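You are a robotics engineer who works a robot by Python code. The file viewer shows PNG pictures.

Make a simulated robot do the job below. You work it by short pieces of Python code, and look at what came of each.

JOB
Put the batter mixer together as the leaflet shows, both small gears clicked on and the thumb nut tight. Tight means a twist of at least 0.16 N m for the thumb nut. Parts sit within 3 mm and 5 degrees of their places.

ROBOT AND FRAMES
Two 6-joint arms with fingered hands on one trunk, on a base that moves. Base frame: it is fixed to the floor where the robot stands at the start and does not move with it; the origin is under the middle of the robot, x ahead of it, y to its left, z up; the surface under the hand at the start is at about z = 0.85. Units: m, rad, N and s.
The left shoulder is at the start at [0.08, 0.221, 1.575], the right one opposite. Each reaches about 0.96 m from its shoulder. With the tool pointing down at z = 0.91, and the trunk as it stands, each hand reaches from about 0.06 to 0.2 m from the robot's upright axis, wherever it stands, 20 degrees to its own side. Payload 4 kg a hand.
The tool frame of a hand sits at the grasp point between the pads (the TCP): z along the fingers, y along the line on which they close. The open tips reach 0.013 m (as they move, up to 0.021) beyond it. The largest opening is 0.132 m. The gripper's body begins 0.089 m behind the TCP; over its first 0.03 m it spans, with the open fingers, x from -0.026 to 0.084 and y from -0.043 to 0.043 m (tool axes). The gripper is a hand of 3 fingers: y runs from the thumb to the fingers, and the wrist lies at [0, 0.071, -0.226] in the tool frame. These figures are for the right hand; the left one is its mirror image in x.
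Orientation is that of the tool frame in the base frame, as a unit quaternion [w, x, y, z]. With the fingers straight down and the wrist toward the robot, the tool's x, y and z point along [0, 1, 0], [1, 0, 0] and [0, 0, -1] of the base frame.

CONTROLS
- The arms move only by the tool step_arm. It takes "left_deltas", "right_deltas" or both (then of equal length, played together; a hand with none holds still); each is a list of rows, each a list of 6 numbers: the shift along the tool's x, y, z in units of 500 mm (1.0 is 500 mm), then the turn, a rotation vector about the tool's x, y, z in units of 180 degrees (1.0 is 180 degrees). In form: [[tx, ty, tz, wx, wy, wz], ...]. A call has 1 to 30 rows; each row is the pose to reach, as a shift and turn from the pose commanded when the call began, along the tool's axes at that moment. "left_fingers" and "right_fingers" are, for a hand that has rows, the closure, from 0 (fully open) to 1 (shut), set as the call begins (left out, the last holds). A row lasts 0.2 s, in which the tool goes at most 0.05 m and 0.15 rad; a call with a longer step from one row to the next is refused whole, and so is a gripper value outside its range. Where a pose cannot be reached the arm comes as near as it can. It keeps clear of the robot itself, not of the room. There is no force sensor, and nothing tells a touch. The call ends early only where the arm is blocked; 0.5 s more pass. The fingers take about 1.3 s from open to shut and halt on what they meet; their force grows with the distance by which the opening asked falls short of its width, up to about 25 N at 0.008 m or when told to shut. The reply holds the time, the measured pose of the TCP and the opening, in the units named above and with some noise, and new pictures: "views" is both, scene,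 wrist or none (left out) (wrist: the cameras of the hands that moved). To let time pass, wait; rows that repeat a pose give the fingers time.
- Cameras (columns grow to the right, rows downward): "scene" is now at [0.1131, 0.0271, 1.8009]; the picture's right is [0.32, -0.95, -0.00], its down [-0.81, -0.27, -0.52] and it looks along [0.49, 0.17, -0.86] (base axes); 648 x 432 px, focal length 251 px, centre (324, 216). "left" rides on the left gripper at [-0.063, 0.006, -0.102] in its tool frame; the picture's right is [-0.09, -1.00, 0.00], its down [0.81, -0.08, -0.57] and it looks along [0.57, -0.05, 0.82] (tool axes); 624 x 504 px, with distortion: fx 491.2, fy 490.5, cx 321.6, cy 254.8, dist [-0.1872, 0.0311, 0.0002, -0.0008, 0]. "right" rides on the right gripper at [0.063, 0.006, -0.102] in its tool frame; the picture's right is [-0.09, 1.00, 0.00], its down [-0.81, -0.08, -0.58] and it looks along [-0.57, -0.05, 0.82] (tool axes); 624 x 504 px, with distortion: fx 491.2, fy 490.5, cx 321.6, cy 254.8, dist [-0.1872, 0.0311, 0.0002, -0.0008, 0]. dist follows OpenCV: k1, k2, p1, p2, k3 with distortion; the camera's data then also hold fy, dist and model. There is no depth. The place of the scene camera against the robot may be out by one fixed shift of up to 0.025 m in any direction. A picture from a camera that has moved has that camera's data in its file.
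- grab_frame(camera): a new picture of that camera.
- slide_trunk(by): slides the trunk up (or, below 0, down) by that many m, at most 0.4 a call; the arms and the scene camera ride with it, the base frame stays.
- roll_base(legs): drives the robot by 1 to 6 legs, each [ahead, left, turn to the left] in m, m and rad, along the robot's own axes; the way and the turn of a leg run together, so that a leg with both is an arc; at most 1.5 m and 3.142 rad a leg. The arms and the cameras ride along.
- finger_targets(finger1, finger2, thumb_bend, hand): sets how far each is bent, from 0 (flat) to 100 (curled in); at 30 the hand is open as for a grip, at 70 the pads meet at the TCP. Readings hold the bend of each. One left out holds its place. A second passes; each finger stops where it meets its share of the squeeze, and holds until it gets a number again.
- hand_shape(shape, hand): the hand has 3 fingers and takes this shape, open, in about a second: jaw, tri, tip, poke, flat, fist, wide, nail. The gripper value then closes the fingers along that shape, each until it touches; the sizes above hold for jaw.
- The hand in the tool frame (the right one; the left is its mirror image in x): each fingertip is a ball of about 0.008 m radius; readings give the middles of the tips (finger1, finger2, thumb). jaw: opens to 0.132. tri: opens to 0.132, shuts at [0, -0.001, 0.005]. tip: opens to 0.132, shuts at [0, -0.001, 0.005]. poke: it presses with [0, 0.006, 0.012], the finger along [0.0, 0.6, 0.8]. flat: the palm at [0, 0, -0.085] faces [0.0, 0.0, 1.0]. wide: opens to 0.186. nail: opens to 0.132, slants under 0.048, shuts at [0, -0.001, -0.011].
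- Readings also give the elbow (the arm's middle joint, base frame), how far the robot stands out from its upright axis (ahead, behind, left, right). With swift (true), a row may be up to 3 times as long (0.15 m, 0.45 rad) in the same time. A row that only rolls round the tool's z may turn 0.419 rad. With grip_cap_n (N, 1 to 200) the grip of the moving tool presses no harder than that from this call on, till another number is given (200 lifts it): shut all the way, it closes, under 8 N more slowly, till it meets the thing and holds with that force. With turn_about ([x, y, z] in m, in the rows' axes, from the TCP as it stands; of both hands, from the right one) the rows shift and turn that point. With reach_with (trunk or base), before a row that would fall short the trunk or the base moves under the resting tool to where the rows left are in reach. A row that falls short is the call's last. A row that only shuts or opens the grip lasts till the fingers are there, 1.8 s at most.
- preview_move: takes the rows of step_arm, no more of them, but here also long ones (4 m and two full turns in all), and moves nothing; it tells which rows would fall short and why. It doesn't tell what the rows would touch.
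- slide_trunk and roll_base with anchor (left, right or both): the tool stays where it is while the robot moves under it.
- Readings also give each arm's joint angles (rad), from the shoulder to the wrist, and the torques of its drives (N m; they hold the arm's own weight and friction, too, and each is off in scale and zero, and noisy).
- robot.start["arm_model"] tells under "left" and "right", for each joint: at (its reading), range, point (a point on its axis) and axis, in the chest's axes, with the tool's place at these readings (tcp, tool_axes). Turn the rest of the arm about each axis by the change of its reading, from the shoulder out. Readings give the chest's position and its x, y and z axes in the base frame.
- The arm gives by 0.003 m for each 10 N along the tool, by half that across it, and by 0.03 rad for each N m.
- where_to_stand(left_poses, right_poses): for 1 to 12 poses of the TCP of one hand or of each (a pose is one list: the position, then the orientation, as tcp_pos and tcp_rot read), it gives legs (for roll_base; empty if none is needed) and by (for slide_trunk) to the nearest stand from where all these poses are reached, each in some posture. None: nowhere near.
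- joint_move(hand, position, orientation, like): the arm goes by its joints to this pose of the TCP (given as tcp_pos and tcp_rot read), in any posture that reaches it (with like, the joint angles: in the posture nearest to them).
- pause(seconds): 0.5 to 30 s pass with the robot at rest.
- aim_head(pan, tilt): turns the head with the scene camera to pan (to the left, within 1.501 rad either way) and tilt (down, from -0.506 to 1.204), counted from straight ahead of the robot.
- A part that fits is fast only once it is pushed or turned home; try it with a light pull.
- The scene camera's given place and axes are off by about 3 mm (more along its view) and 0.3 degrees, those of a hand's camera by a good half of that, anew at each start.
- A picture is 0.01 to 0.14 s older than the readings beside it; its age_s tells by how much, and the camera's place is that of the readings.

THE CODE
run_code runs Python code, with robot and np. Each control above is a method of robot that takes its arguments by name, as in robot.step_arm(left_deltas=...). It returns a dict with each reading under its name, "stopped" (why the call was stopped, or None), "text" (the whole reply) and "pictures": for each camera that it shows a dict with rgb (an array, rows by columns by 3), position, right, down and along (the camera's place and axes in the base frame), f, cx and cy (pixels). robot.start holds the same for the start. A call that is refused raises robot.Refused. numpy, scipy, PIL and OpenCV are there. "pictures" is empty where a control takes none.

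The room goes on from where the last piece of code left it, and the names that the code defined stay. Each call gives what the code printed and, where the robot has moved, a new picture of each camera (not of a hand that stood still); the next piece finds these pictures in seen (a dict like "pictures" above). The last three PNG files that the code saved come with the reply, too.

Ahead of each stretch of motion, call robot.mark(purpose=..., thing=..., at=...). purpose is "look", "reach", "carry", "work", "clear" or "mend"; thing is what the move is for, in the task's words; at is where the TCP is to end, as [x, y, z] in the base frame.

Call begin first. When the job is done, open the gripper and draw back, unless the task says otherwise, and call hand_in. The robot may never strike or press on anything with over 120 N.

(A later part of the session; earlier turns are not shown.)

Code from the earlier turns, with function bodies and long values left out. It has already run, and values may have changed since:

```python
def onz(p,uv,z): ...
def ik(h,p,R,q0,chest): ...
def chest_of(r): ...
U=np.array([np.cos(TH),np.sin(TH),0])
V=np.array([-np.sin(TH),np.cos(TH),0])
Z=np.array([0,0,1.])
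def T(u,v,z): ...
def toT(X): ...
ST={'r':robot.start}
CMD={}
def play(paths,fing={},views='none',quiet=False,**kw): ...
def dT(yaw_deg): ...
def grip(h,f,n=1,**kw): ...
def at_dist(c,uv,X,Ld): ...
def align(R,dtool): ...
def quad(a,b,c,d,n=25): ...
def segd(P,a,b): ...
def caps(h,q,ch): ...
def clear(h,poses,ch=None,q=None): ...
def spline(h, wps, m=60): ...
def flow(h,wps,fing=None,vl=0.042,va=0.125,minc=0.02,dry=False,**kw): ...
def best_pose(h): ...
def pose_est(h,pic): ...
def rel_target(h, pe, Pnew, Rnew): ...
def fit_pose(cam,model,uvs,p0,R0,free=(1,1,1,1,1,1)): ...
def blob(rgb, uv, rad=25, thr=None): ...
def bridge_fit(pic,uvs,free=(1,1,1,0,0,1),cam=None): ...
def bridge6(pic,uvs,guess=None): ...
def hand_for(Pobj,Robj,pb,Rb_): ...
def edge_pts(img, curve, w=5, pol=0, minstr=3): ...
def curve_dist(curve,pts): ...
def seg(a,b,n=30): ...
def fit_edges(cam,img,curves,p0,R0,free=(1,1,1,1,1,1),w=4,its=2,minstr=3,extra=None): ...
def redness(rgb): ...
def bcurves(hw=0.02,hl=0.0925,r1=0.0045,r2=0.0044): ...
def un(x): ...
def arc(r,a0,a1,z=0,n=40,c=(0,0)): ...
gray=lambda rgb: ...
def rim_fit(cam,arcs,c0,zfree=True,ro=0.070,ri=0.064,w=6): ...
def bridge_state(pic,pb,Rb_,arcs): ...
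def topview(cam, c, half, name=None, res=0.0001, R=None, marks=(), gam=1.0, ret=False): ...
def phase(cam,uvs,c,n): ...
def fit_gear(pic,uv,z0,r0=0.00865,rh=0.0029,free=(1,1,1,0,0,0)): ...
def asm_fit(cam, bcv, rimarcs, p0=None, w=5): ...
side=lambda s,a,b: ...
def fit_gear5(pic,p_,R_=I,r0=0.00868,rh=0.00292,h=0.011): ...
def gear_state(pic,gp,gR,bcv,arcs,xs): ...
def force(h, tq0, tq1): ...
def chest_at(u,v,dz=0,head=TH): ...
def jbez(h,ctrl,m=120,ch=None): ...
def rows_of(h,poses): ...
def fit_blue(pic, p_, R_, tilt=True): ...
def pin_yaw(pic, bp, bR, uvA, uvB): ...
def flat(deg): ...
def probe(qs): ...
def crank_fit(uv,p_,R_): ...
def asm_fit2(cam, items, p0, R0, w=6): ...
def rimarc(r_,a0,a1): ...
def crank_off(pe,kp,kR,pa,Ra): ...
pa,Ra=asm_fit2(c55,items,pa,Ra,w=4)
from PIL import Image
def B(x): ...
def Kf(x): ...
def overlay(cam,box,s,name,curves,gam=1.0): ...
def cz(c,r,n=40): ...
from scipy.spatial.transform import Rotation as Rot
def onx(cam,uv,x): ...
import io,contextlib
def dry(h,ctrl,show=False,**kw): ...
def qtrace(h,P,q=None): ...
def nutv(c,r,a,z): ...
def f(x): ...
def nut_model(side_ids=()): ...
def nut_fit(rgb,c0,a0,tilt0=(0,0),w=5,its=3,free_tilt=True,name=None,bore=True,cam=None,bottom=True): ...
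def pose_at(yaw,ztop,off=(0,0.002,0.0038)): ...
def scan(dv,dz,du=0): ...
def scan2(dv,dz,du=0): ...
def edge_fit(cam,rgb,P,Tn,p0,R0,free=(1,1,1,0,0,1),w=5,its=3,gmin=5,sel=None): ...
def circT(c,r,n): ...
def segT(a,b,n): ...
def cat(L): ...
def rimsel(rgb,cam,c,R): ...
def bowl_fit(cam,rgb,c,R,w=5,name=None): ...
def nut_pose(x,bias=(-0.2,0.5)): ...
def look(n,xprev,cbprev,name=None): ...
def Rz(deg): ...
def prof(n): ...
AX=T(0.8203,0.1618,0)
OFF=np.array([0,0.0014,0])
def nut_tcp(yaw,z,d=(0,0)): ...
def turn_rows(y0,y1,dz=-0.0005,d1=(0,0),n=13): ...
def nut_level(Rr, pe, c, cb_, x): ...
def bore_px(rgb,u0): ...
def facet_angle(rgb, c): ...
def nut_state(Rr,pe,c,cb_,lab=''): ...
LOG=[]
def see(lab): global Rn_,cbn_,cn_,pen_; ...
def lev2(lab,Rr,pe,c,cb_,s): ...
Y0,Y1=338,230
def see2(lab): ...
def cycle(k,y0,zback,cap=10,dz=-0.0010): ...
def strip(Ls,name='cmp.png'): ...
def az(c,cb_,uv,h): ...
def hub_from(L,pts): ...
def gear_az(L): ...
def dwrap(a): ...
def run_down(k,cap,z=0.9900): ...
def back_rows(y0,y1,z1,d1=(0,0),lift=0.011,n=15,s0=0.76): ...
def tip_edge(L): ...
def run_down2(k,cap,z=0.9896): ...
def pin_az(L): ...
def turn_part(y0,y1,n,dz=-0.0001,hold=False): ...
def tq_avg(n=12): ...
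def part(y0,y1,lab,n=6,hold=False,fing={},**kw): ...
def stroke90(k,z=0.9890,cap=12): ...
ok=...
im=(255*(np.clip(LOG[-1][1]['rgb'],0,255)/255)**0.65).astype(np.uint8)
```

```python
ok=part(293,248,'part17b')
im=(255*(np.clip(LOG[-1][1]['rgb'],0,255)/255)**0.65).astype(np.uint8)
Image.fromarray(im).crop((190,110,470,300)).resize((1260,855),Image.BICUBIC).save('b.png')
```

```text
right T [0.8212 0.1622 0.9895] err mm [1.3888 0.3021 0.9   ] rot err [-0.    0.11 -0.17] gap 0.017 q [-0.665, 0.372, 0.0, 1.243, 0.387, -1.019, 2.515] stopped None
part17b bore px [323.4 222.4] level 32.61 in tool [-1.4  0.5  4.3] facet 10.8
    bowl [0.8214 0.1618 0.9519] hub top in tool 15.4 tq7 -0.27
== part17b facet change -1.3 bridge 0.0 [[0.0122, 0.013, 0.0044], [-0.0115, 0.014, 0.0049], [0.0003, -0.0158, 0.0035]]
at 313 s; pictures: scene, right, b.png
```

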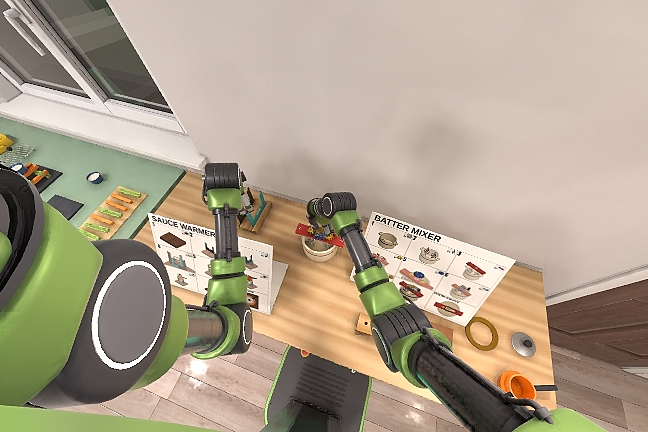

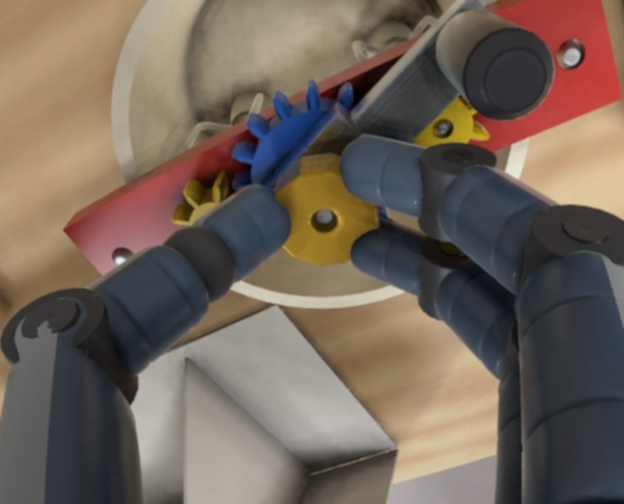

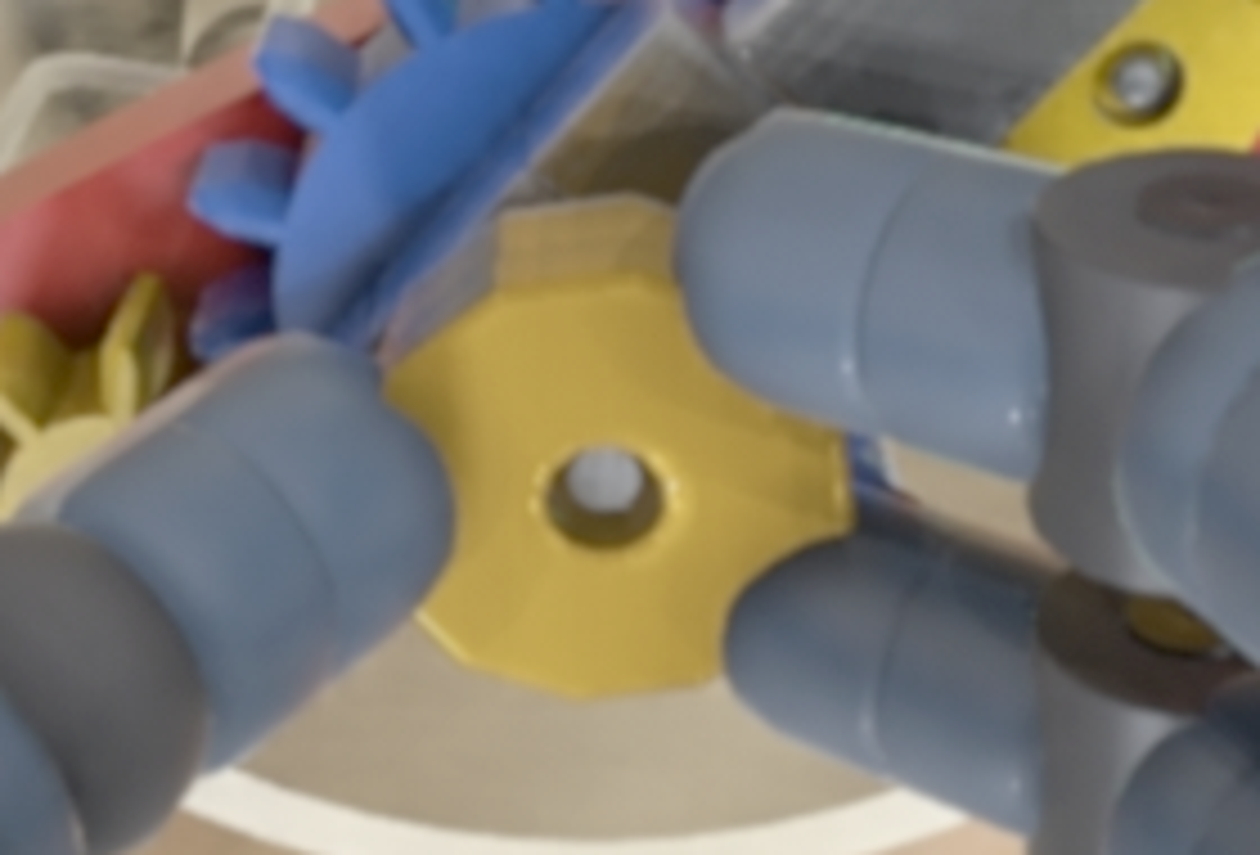

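```python
ok=stroke90(18)
if ok: ok=stroke90(19)
im=(255*(np.clip(LOG[-1][1]['rgb'],0,255)/255)**0.65).astype(np.uint8)
Image.fromarray(im).crop((190,110,470,300)).resize((1260,855),Image.BICUBIC).save('b.png')
strip([L for L in LOG if L[0].startswith('back')][-4:])
```

```text
back17 bore px [324.6 220.6] level 33.67 in tool [-0.8  0.9  4.1] facet 9.3
    bowl [0.8198 0.1625 0.9513] hub top in tool 16.2 tq7 -0.1
   tip 1.36
right T [0.8199 0.163  0.9895] err mm [1.1589 0.2504 0.7   ] rot err [ 0.28 -0.38  0.32] gap 0.0149 q [-0.613, 0.511, 0.0, 1.026, 0.689, -1.408, 1.7] stopped None
part18a bore px [331.2 224.7] level 35.01 in tool [-1.   2.5  2.2] facet 10.5
    bowl [0.8216 0.1617 0.952 ] hub top in tool 15.7 tq7 0.36
== part18a facet change 1.2 bridge 0.5 [[0.0125, 0.0121, 0.0042], [-0.0118, 0.0157, 0.0031], [0.0, -0.0142, 0.0027]]
right T [0.8225 0.1607 0.9898] err mm [ 2.6916 -1.2317  1.2   ] rot err [ 0.   -0.11  0.4 ] gap 0.0134 q [-0.663, 0.374, 0.0, 1.243, 0.393, -1.025, 2.505] stopped None
part18b bore px [337.5 236.1] level 39.86 in tool [-1.9  3.9 -1.8] facet 3.0
    bowl [0.8209 0.1584 0.9514] hub top in tool 16.5 tq7 0.29
== part18b facet change -7.5 bridge -2.94 [[0.0124, 0.0095, 0.0042], [-0.0128, 0.0181, 0.0047], [0.0001, -0.012, 0.0031]]
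at 321 s; pictures: scene, right, b.png, cmp.png
```

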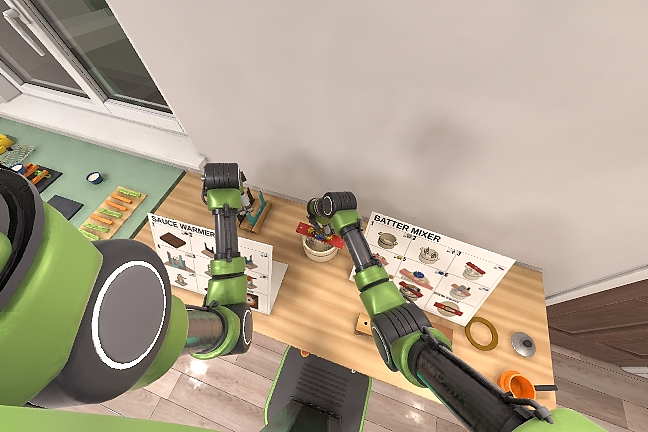

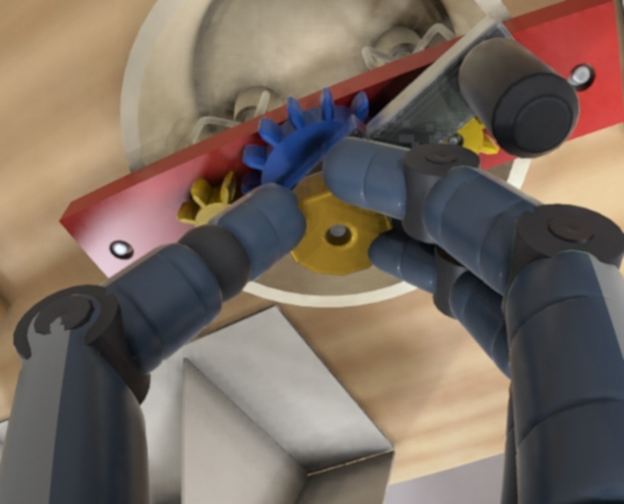

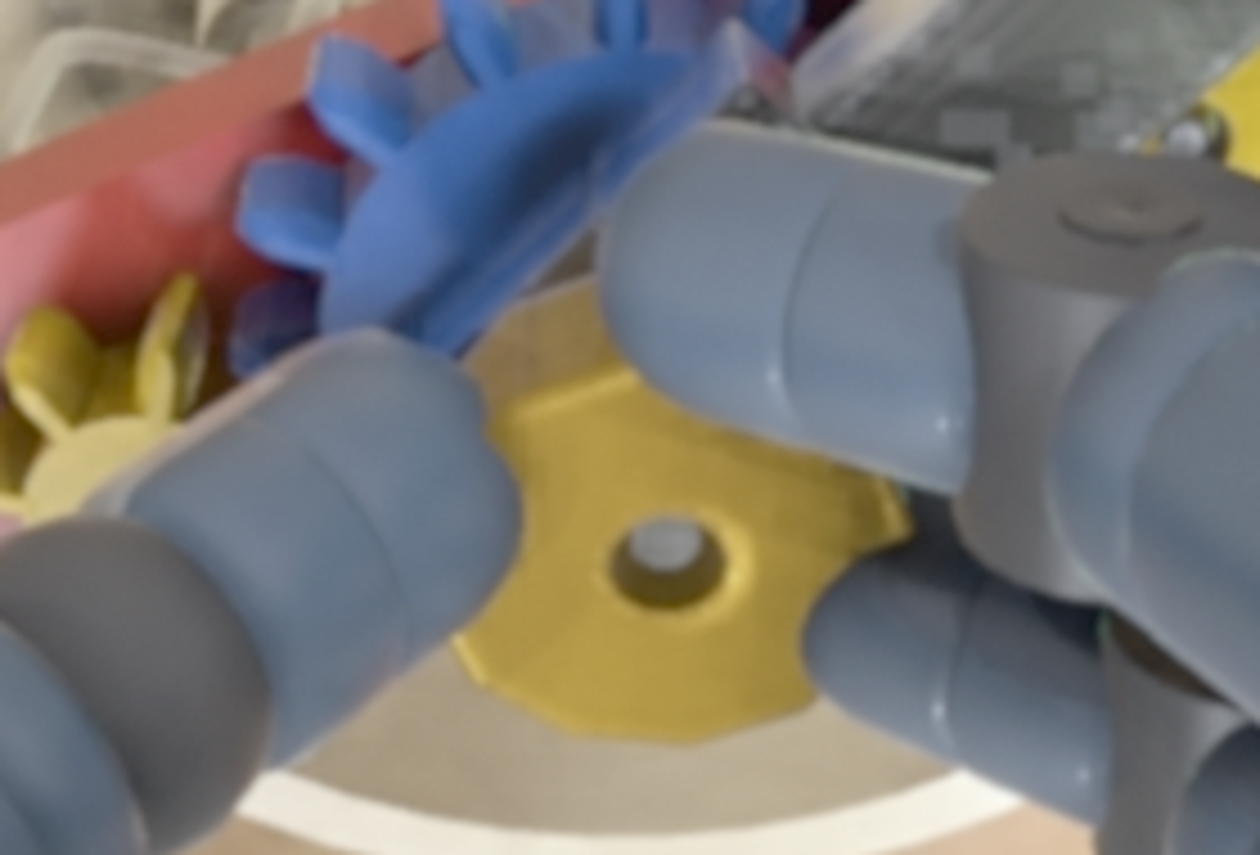

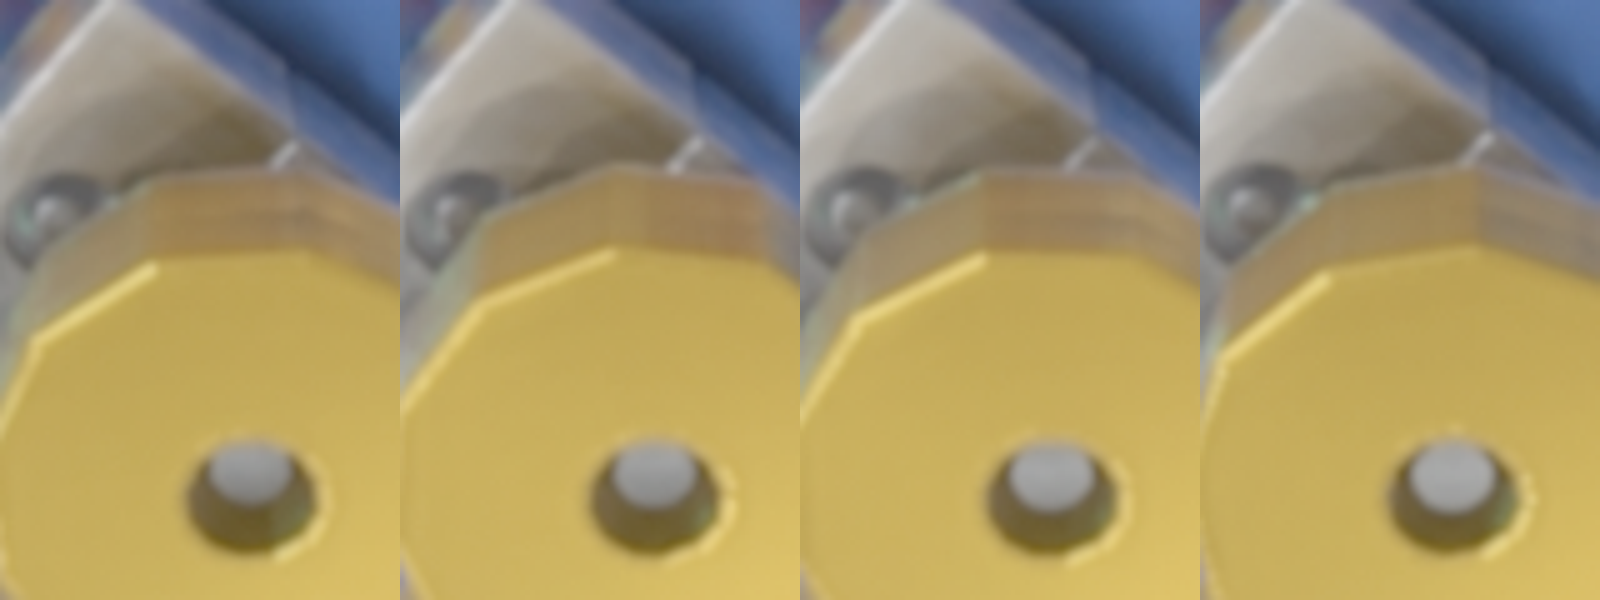

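```python
Lrock=LOG[-1]
robot.mark(purpose='mend',thing='bridge',at=list(CMD['right'][0]))
r=grip('right',0.70,2)
s=see('open18'); print(pin_az(LOG[-1]))
Image.fromarray(np.clip(LOG[-1][1]['rgb'],0,255).astype(np.uint8)).resize((1248,1008),Image.LANCZOS).save('a.png')
Image.fromarray(np.clip(Lrock[1]['rgb'],0,255).astype(np.uint8)).resize((1248,1008),Image.LANCZOS).save('b.png')
```

```text
right T [0.8211 0.1607 0.9901] err mm [ 1.2997 -1.1818  1.5   ] rot err [-0.23 -0.    0.28] gap 0.04 q [-0.665, 0.372, 0.0, 1.244, 0.389, -1.025, 2.51] stopped None
open18 bore px [329.4 221.1] level 33.83 in tool [-1.   2.1  3.9] facet 28.7
    bowl [0.8209 0.1585 0.952 ] hub top in tool 16.3 tq7 -0.21
-4.5
at 322 s; pictures: scene, right, a.png, b.png
```

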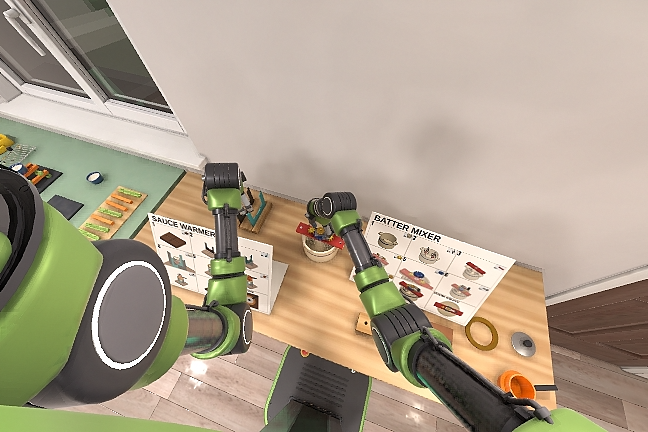

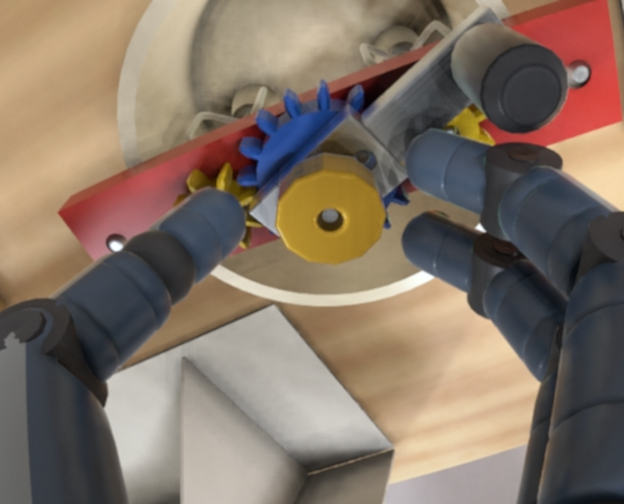

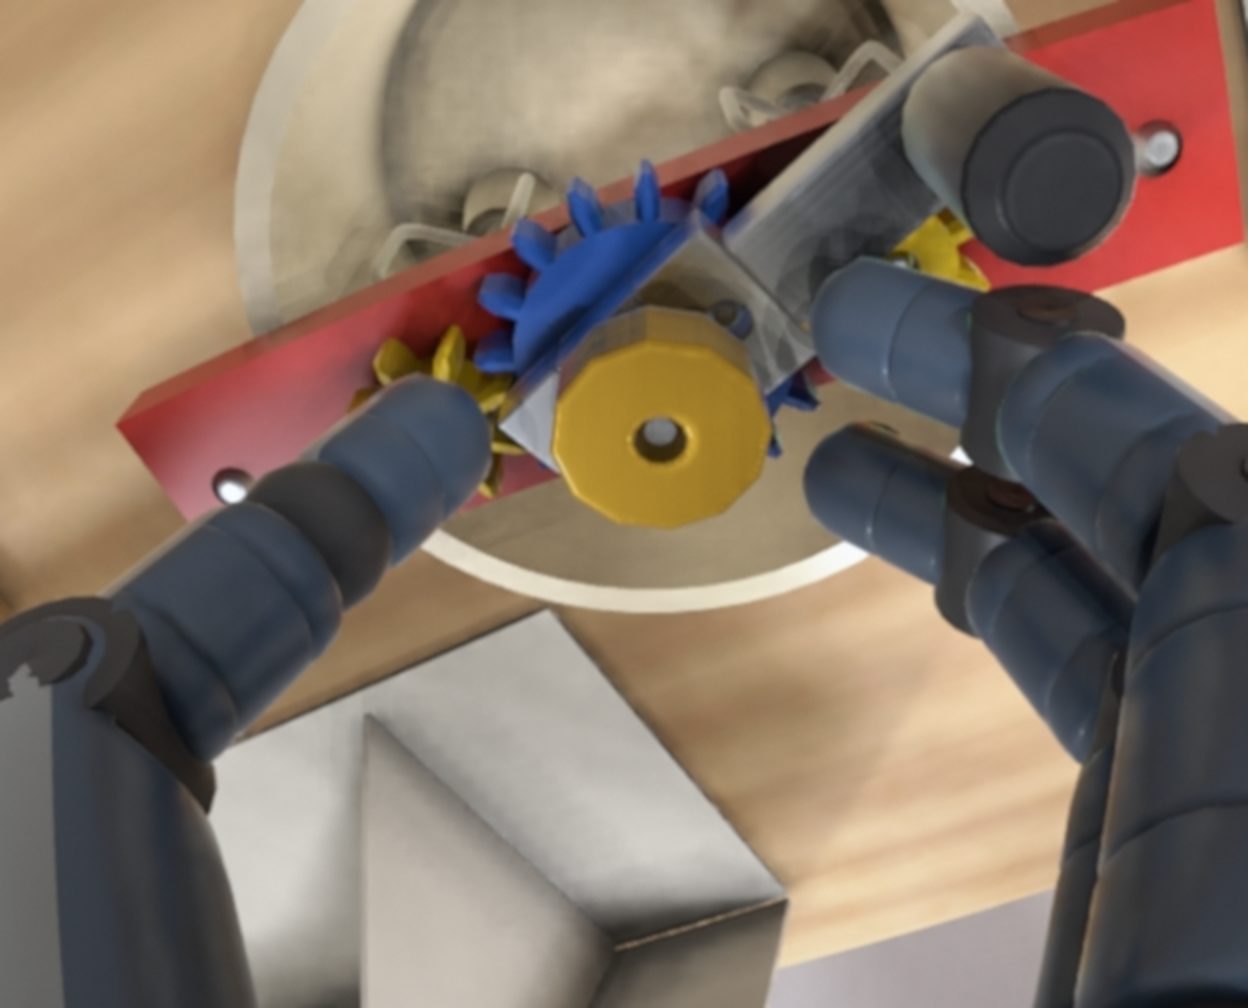

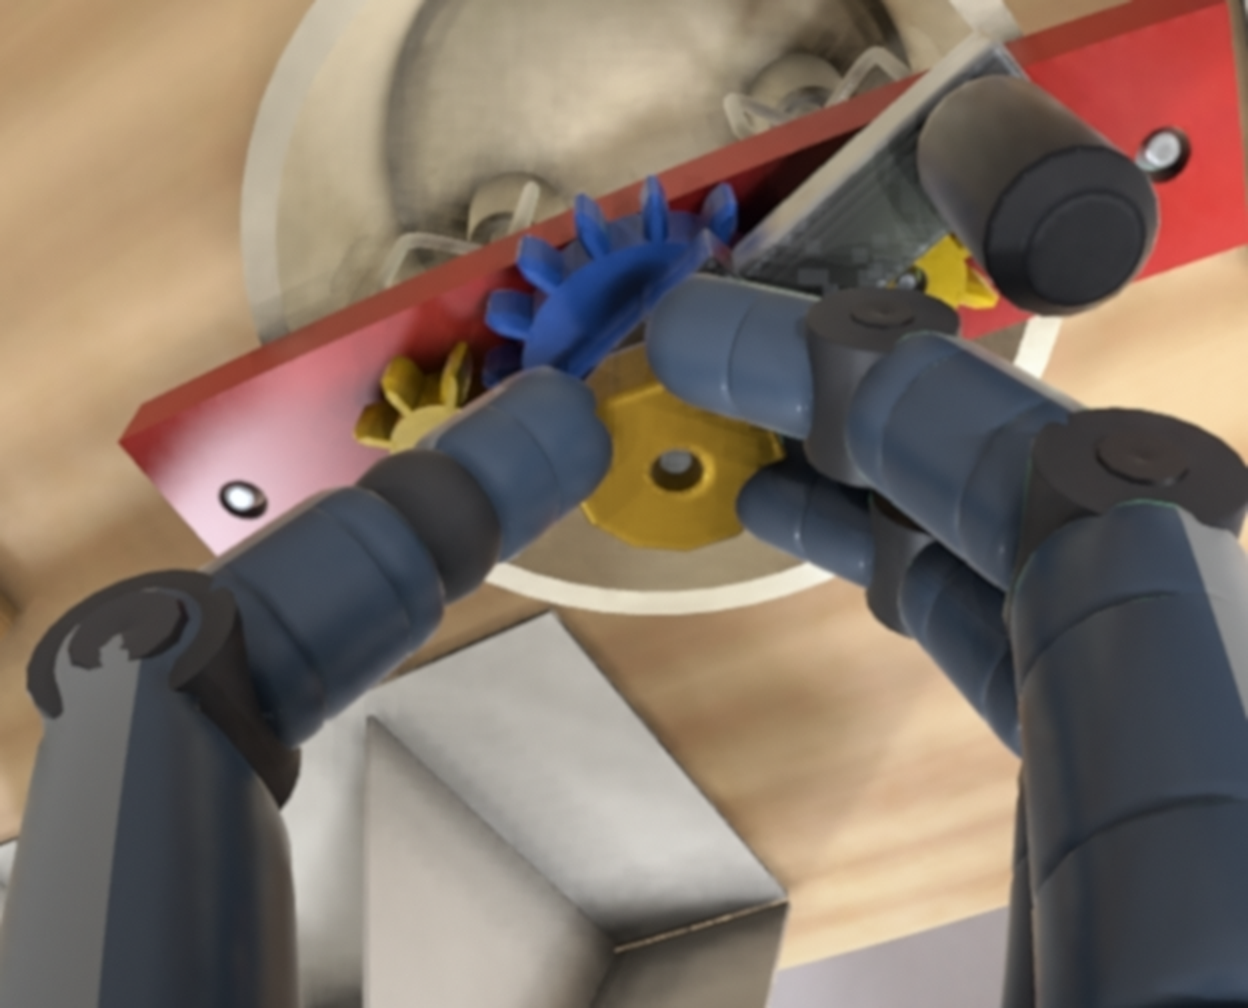

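```python
Lo=LOG[-1]; co,cbo=Lo[3],Lo[4]
for uv in [(59,212.5),(115.5,243.5),(579.5,74),(621,122),(608,5)]:
    X=toT(onz(co,uv,cbo[2]))-toT(cbo); print(uv,(X*1000).round(1), az(co,cbo,uv,0))
print('knob',az(co,cbo,(530,94),0.0525))
BH=-5.0   # bridge heading
Cb=T(0.8210,0.1583,0.952)
ch=chest_of(ST['r'])
def segseg(a,b,c,d,n=25):
    t=np.linspace(0,1,n)[:,None]; P=a+(b-a)*t; Q=c+(d-c)*t
    return np.linalg.norm(P[:,None]-Q[None],axis=2).min()
def handgap(qL,qR):
    A=caps('left',qL,ch); B_=caps('right',qR,ch); best=(9,None,None)
    for k,(a,b,r1) in A.items():
        for m,(c,d,r2) in B_.items():
            dd=segseg(np.array(a),np.array(b),np.array(c),np.array(d))-r1-r2
            if dd<best[0]: best=(round(dd,3),k,m)
    return best
qR={}
q=np.array(ST['r']['right_joint angles'])
for y in (235,250,270,290,310,338):
    q,e=ik('right',*nut_tcp(y,0.987),q,ch); qR[y]=q.copy()
along=np.cos(np.radians(90+BH))*U+np.sin(np.radians(90+BH))*V
acr=np.cross(along,Z)
qL0=np.array(ST['r']['left_joint angles'])
for lean in (15,25,35):
    for yaw in (175,185,195,205):
        R=Rot.from_rotvec(-np.radians(lean)*acr).as_matrix()@dT(yaw)
        p=Cb+0.088*along+np.array([0,0,-0.003])
        qL,e=ik('left',p,R,qL0,ch)
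        b=io.StringIO()
        with contextlib.redirect_stdout(b): cl=clear('left',[(p,R)],q=qL)
        print(lean,yaw,'z',toT(R[:,2]).round(2),'e',round(e*1000,1),qL.round(2),'leaf',cl,[handgap(qL,qR[y]) for y in (235,270,310,338)])
```

```text
(59, 212.5) [26.2 90.8  0. ] (73.9, 94.5)
(115.5, 243.5) [ 6.3 80.7  0. ] (85.5, 80.9)
(579.5, 74) [ -7.6 -80.4   0. ] (-95.4, 80.8)
(621, 122) [-28.7 -90.6   0. ] (-107.6, 95.0)
(608, 5) [  9.  -94.2   0. ] (-84.5, 94.7)
knob (-71.6, 52.7)
15 175 z [-0.02 -0.26 -0.97] e 60.3 [ 0.07 -0.02  0.    1.63  0.05 -0.92 -3.  ] leaf 0.011 [(-0.03, 'palm', 'fing'), (-0.042, 'palm', 'fing'), (-0.023, 'palm', 'cam'), (-0.053, 'palm', 'cam')]
15 185 z [-0.02 -0.26 -0.97] e 31.0 [ 0.12 -0.    0.    1.61  0.11 -0.95 -3.  ] leaf 0.011 [(-0.017, 'palm', 'fing'), (-0.028, 'palm', 'fing'), (-0.014, 'palm', 'cam'), (-0.039, 'palm', 'cam')]
15 195 z [-0.02 -0.26 -0.97] e 1.4 [ 0.17  0.01  0.    1.59  0.16 -0.97 -3.  ] leaf 0.01 [(-0.003, 'palm', 'fing'), (-0.014, 'palm', 'fing'), (-0.001, 'fing', 'fing'), (-0.021, 'palm', 'cam')]
15 205 z [-0.02 -0.26 -0.97] e 0.0 [ 0.14  0.02  0.    1.59  0.02 -1.01 -2.77] leaf 0.012 [(-0.002, 'palm', 'fing'), (-0.013, 'palm', 'fing'), (-0.008, 'fing', 'fing'), (-0.023, 'palm', 'cam')]
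25 175 z [-0.04 -0.42 -0.91] e 73.3 [ 0.14  0.    0.    1.61  0.21 -0.96 -3.  ] leaf 0.011 [(-0.022, 'palm', 'fing'), (-0.032, 'palm', 'fing'), (-0.02, 'fing', 'fing'), (-0.041, 'palm', 'cam')]
25 185 z [-0.04 -0.42 -0.91] e 43.6 [ 0.19  0.02  0.    1.58  0.26 -0.99 -3.  ] leaf 0.01 [(-0.009, 'palm', 'fing'), (-0.019, 'palm', 'fing'), (-0.013, 'fing', 'fing'), (-0.023, 'palm', 'cam')]
25 195 z [-0.04 -0.42 -0.91] e 13.7 [ 0.23  0.04  0.    1.54  0.3  -1.02 -3.  ] leaf 0.007 [(0.005, 'palm', 'fing'), (-0.005, 'palm', 'fing'), (-0.003, 'fing', 'fing'), (-0.005, 'palm', 'cam')]
25 205 z [-0.04 -0.42 -0.91] e 0.0 [ 0.24  0.05  0.    1.53  0.24 -1.04 -2.87] leaf 0.008 [(0.011, 'palm', 'fing'), (-0.001, 'fing', 'fing'), (-0.003, 'fing', 'fing'), (0.001, 'palm', 'cam')]
35 175 z [-0.05 -0.57 -0.82] e 85.3 [ 0.21  0.03  0.    1.57  0.37 -1.01 -3.  ] leaf 0.01 [(-0.012, 'palm', 'fing'), (-0.025, 'fing', 'fing'), (-0.026, 'fing', 'fing'), (-0.025, 'palm', 'cam')]
35 185 z [-0.05 -0.57 -0.82] e 55.2 [ 0.26  0.05  0.    1.53  0.41 -1.04 -3.  ] leaf 0.007 [(0.001, 'palm', 'fing'), (-0.015, 'fing', 'fing'), (-0.016, 'fing', 'fing'), (-0.007, 'palm', 'cam')]
35 195 z [-0.05 -0.57 -0.82] e 25.0 [ 0.3   0.07  0.    1.48  0.45 -1.06 -3.  ] leaf 0.003 [(0.014, 'fing', 'fing'), (-0.004, 'fing', 'fing'), (-0.004, 'fing', 'fing'), (0.01, 'palm', 'cam')]
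35 205 z [-0.05 -0.57 -0.82] e 0.0 [ 0.33  0.09  0.    1.44  0.45 -1.08 -2.96] leaf -0.0 [(0.024, 'fing', 'fing'), (0.004, 'fing', 'fing'), (0.004, 'fing', 'fing'), (0.023, 'fing', 'fing')]
at 322 s; pictures: none, as the robot has not moved
```

```python
AX_old=AX.copy(); AX=T(0.8201,0.1585,0)
cb70=cbo.copy(); Ra_old=Ra.copy()
P=back_rows(248,Y0,0.9870,d1=(-0.001,0.0005),lift=0.014,n=13,s0=0.80)
robot.mark(purpose='work',thing='thumb nut',at=list(P[-1][0]))
r=play({'right':P},{'right':0.76}); s=see('back18'); print(tip_edge(LOG[-1]),pin_az(LOG[-1]),r['right_joint torques'])
tqfree=np.array(r['right_joint torques'])
Image.fromarray(np.clip(LOG[-1][1]['rgb'],0,255).astype(np.uint8)).resize((1248,1008),Image.LANCZOS).save('a.png')
```

```text
right T [0.8188 0.1591 0.9867] err mm [ 1.0011 -0.3943 -0.3   ] rot err [0.16 0.   0.21] gap 0.0308 q [-0.623, 0.745, 0.0, 0.611, 0.583, -1.742, 0.984] stopped None
back18 bore px [321.2 226. ] level 32.73 in tool [-1.4 -0.1  2.5] facet 28.5
    bowl [0.8193 0.1598 0.9515] hub top in tool 13.8 tq7 -0.07
0.77 -4.38 [-0.76, 20.18, -1.96, 6.83, 0.43, -0.24, -0.07]
at 326 s; pictures: scene, right, a.png
```

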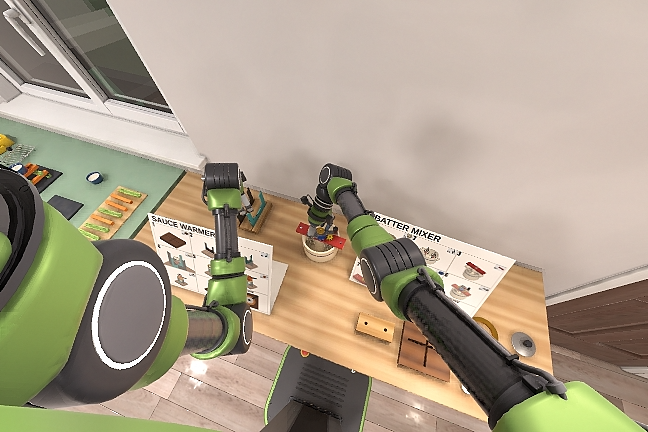

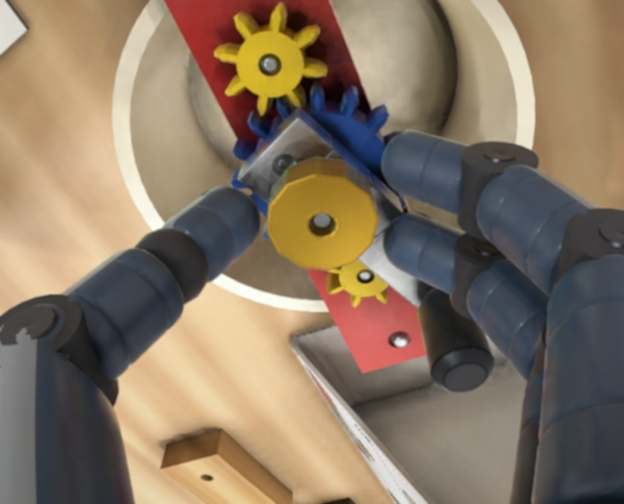

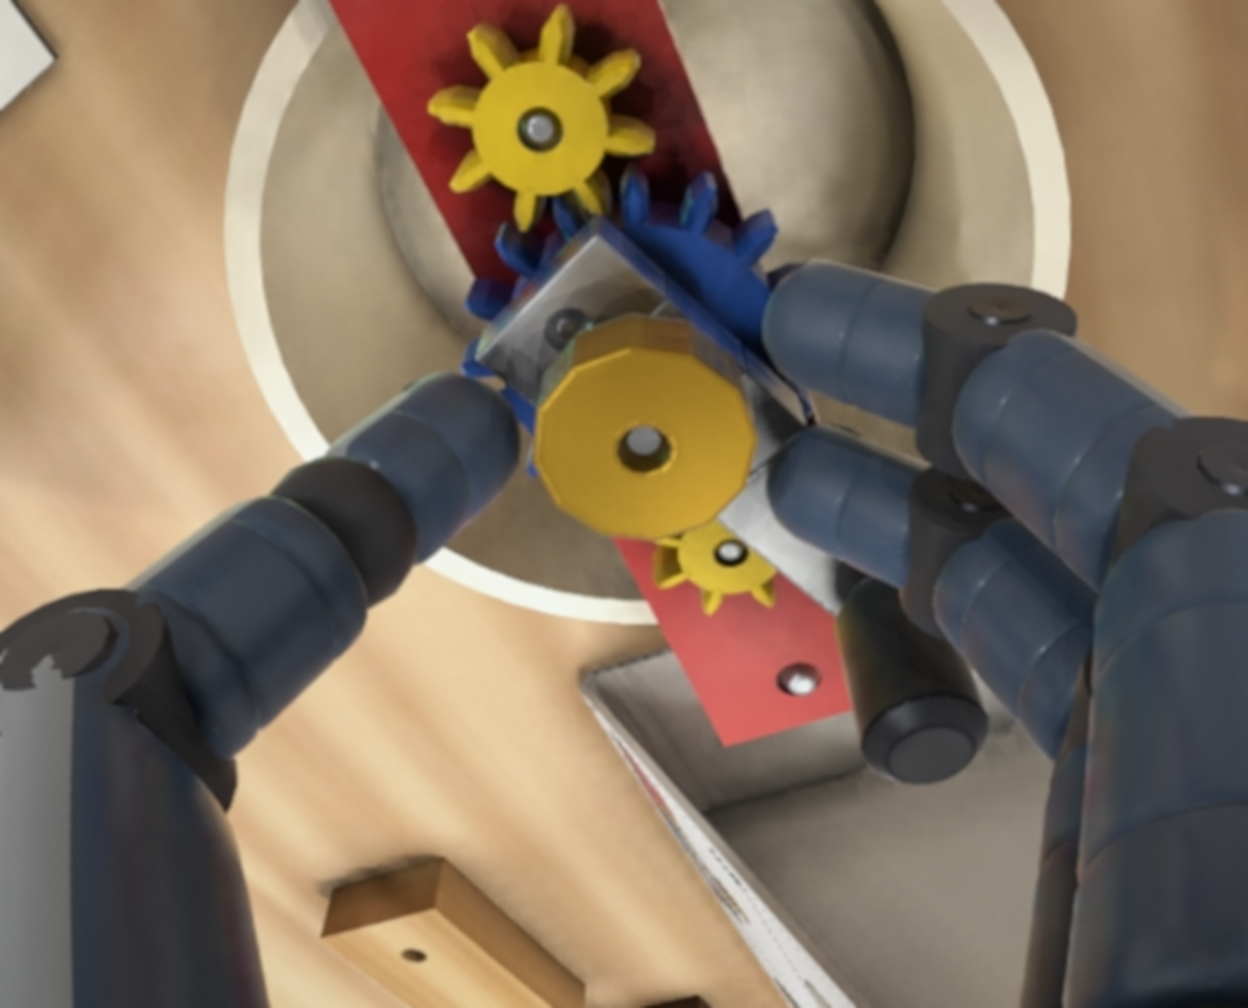

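```python
for L in LOG:
    if L[0] in ('back12','back13','back14','back15','back16','back17','back18'): lev2(*L)
strip([L for L in LOG if L[0].startswith('back')][-4:])
```

```text
back12 nut top in tool mm [-1.26  1.05  5.31] tilt [-0.3  0.4] turn 17.9 res 0.25 93 | size level 32.55
back13 nut top in tool mm [-0.74  1.16  6.04] tilt [-0.3  0.4] turn 27.4 res 0.24 90 | size level 32.14
back14 nut top in tool mm [-2.63  1.54  6.54] tilt [-0.3  0.4] turn 15.5 res 0.25 93 | size level 31.6
back15 nut top in tool mm [-1.48  1.59  6.6 ] tilt [-0.3  0.4] turn 25.8 res 0.25 92 | size level 31.6
back16 nut top in tool mm [-2.13  0.59  6.3 ] tilt [-0.3  0.4] turn 21.4 res 0.27 94 | size level 31.16
back17 nut top in tool mm [-1.91  0.89  6.61] tilt [-0.3  0.4] turn 11.0 res 0.25 95 | size level 31.11
back18 nut top in tool mm [-1.88  0.    4.  ] tilt [-0.3  0.4] turn 27.7 res 0.26 92 | size level 31.27
at 326 s; pictures: cmp.png
```

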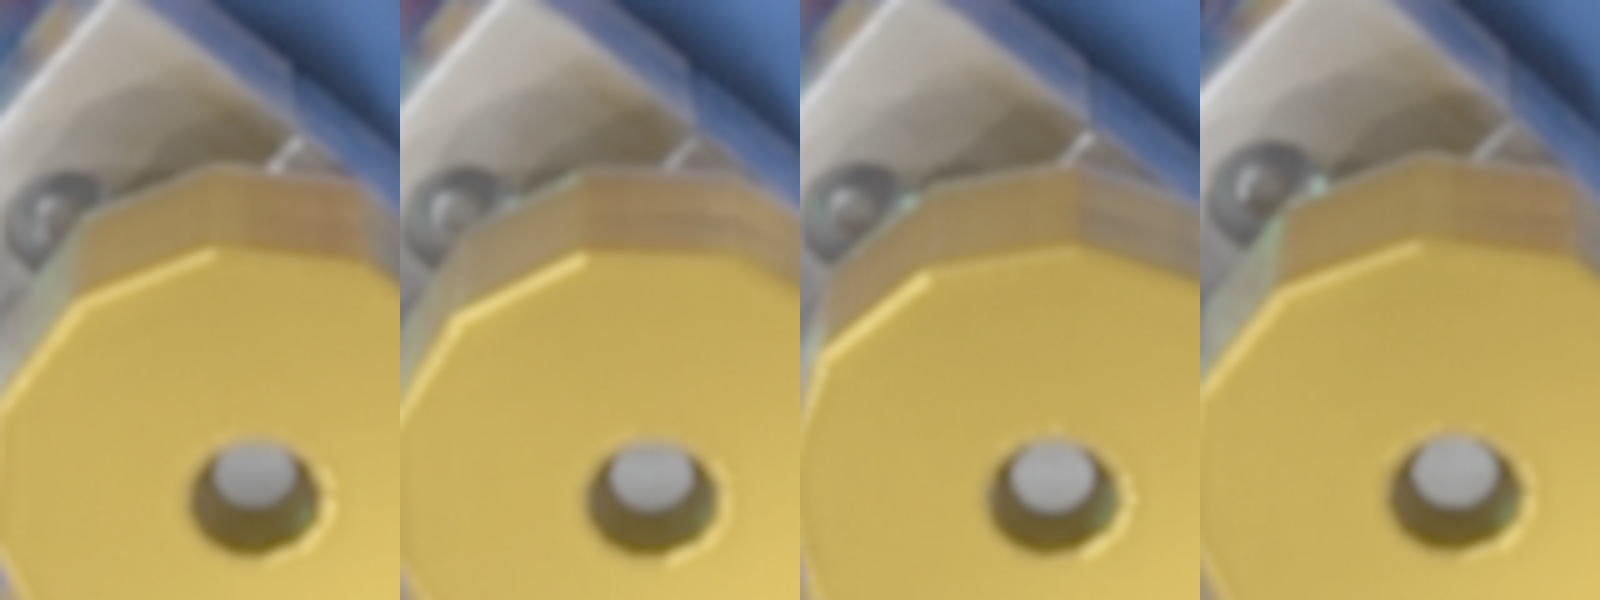

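```python
p,R=CMD['right']; p1=p+R@np.array([-0.0008,-0.0014,0])
r=play({'right':[(p1,R)]+[(p1,R)]+[(p1-np.array([0,0,d]),R) for d in (0.002,0.0045,0.007)]},{'right':1.0},grip_cap_n=16)
s=see('press19'); print(pin_az(LOG[-1]),r['right_fingertips'],r['right_joint torques'])
print(force('right',tqfree,np.array(r['right_joint torques'])))
im=(255*(np.clip(LOG[-1][1]['rgb'],0,255)/255)**0.65).astype(np.uint8)
Image.fromarray(im).crop((190,110,470,300)).resize((1260,855),Image.BICUBIC).save('b.png')
```

```text
right T [0.8181 0.1587 0.9856] err mm [ 1.8644 -0.6248  5.6   ] rot err [ 0.25 -0.24  0.04] gap 0.0219 q [-0.625, 0.754, 0.0, 0.583, 0.578, -1.726, 0.977] stopped None
press19 bore px [323.6 227.1] level 33.29 in tool [-0.3  0.6  0.2] facet 28.4
    bowl [0.8201 0.1601 0.9519] hub top in tool 12.0 tq7 -0.46
-4.38 [[0.0119, 0.016, 0.005], [-0.0121, 0.0161, 0.0038], [0.0002, -0.0191, 0.0034]] [-0.94, 15.18, -1.72, 3.65, -0.14, 0.92, -0.46]
[-2.  -2.2 12.3]
at 327 s; pictures: scene, right, b.png
```

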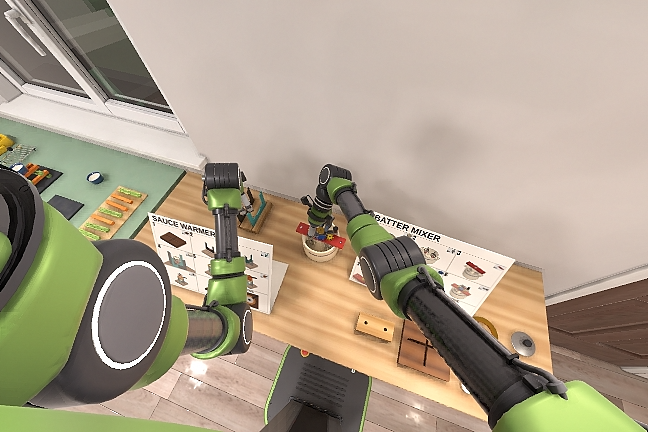

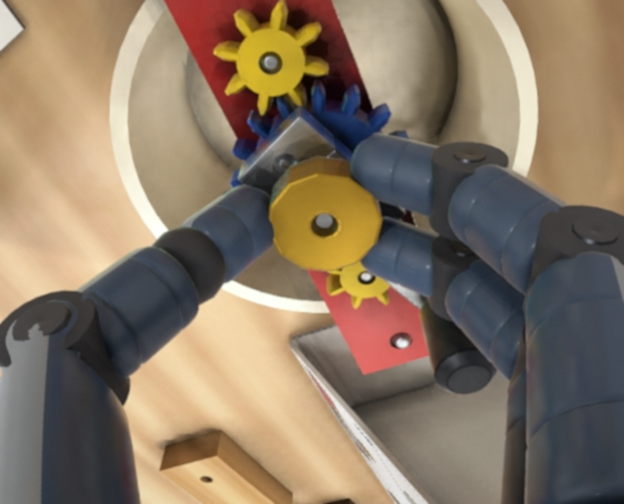

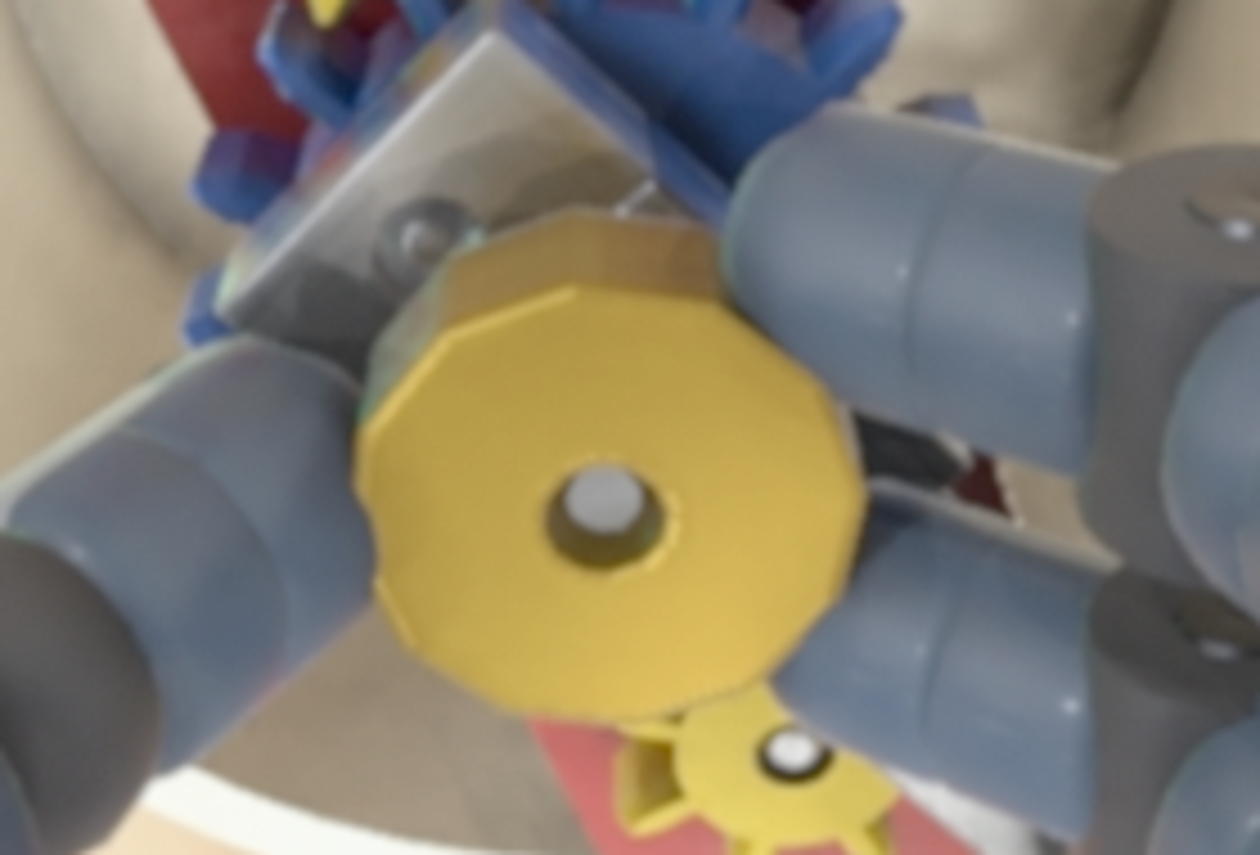

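```python
def twist(deg,n,dz=0):
    p,R=CMD['right']; c=p+R@OFF; P=[]
    for s in prof(n):
        Rs=Rz(-deg*s)@R; P.append((c-Rs@OFF+np.array([0,0,dz*min(1,2*s)]),Rs))
    return P
r=play({'right':twist(22,5,dz=-0.002)})
s=see('tw19a'); print(pin_az(LOG[-1]),r['right_fingertips'],r['right_joint torques'])
im=(255*(np.clip(LOG[-1][1]['rgb'],0,255)/255)**0.65).astype(np.uint8)
Image.fromarray(im).crop((190,110,470,300)).resize((1260,855),Image.BICUBIC).save('b.png')
```

```text
right T [0.8182 0.1621 0.9844] err mm [1.7245 2.3413 6.4   ] rot err [ 0.17 -0.44  0.64] gap 0.0197 q [-0.609, 0.625, 0.0, 0.819, 0.679, -1.597, 1.323] stopped None
tw19a bore px [331.6 228.5] level 32.09 in tool [-1.2  2.5  0.7] facet 21.6
    bowl [0.8207 0.1603 0.952 ] hub top in tool 11.3 tq7 0.21
-5.0 [[0.0116, 0.0108, 0.0025], [-0.0117, 0.0139, 0.003], [-0.0001, -0.0138, 0.0007]] [-0.54, 10.42, -1.67, 2.88, -0.41, 0.49, 0.21]
at 329 s; pictures: scene, right, b.png
```

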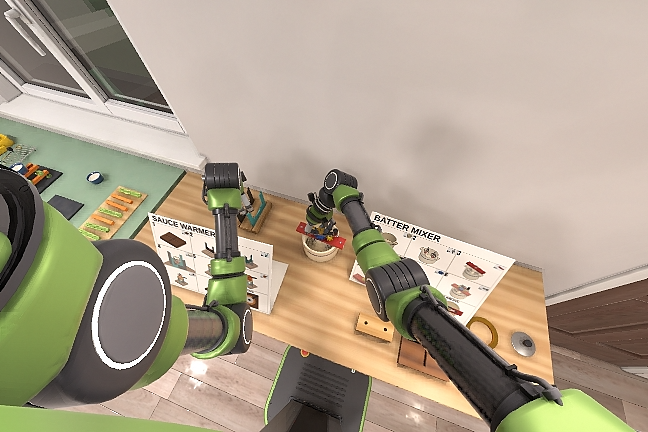

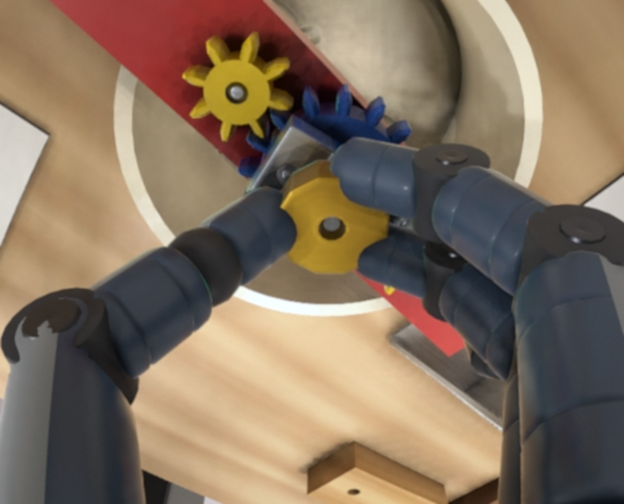

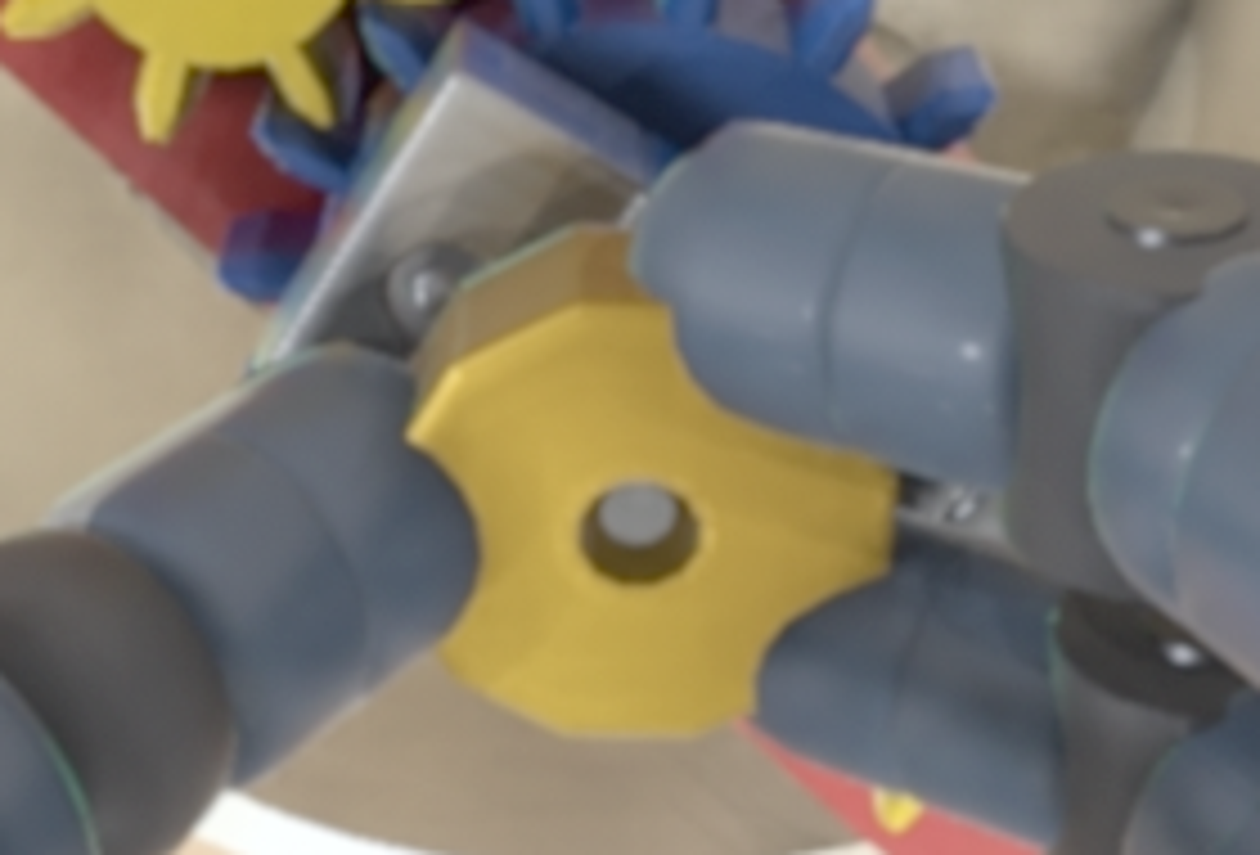

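```python
r=play({'right':twist(22,5)})
s=see('tw19b'); print(pin_az(LOG[-1]),r['right_fingertips'],r['right_joint torques'])
im=(255*(np.clip(LOG[-1][1]['rgb'],0,255)/255)**0.65).astype(np.uint8)
Image.fromarray(im).crop((190,110,470,300)).resize((1260,855),Image.BICUBIC).save('b.png')
```

```text
right T [0.8184 0.1613 0.9859] err mm [1.5115 1.2869 7.9   ] rot err [0.12 0.3  0.45] gap 0.0189 q [-0.606, 0.524, 0.0, 0.993, 0.7, -1.415, 1.672] stopped None
tw19b bore px [334.2 202.1] level 19.96 in tool [-1.6  3.4 14.8] facet 14.6
    bowl [0.8207 0.1569 0.9513] hub top in tool 13.2 tq7 -0.16
-6.38 [[0.0123, 0.005, 0.001], [-0.0123, 0.019, 0.004], [0.0003, -0.0136, 0.0008]] [0.21, 8.7, -1.58, 1.94, -1.0, -0.21, -0.16]
at 331 s; pictures: scene, right, b.png
```

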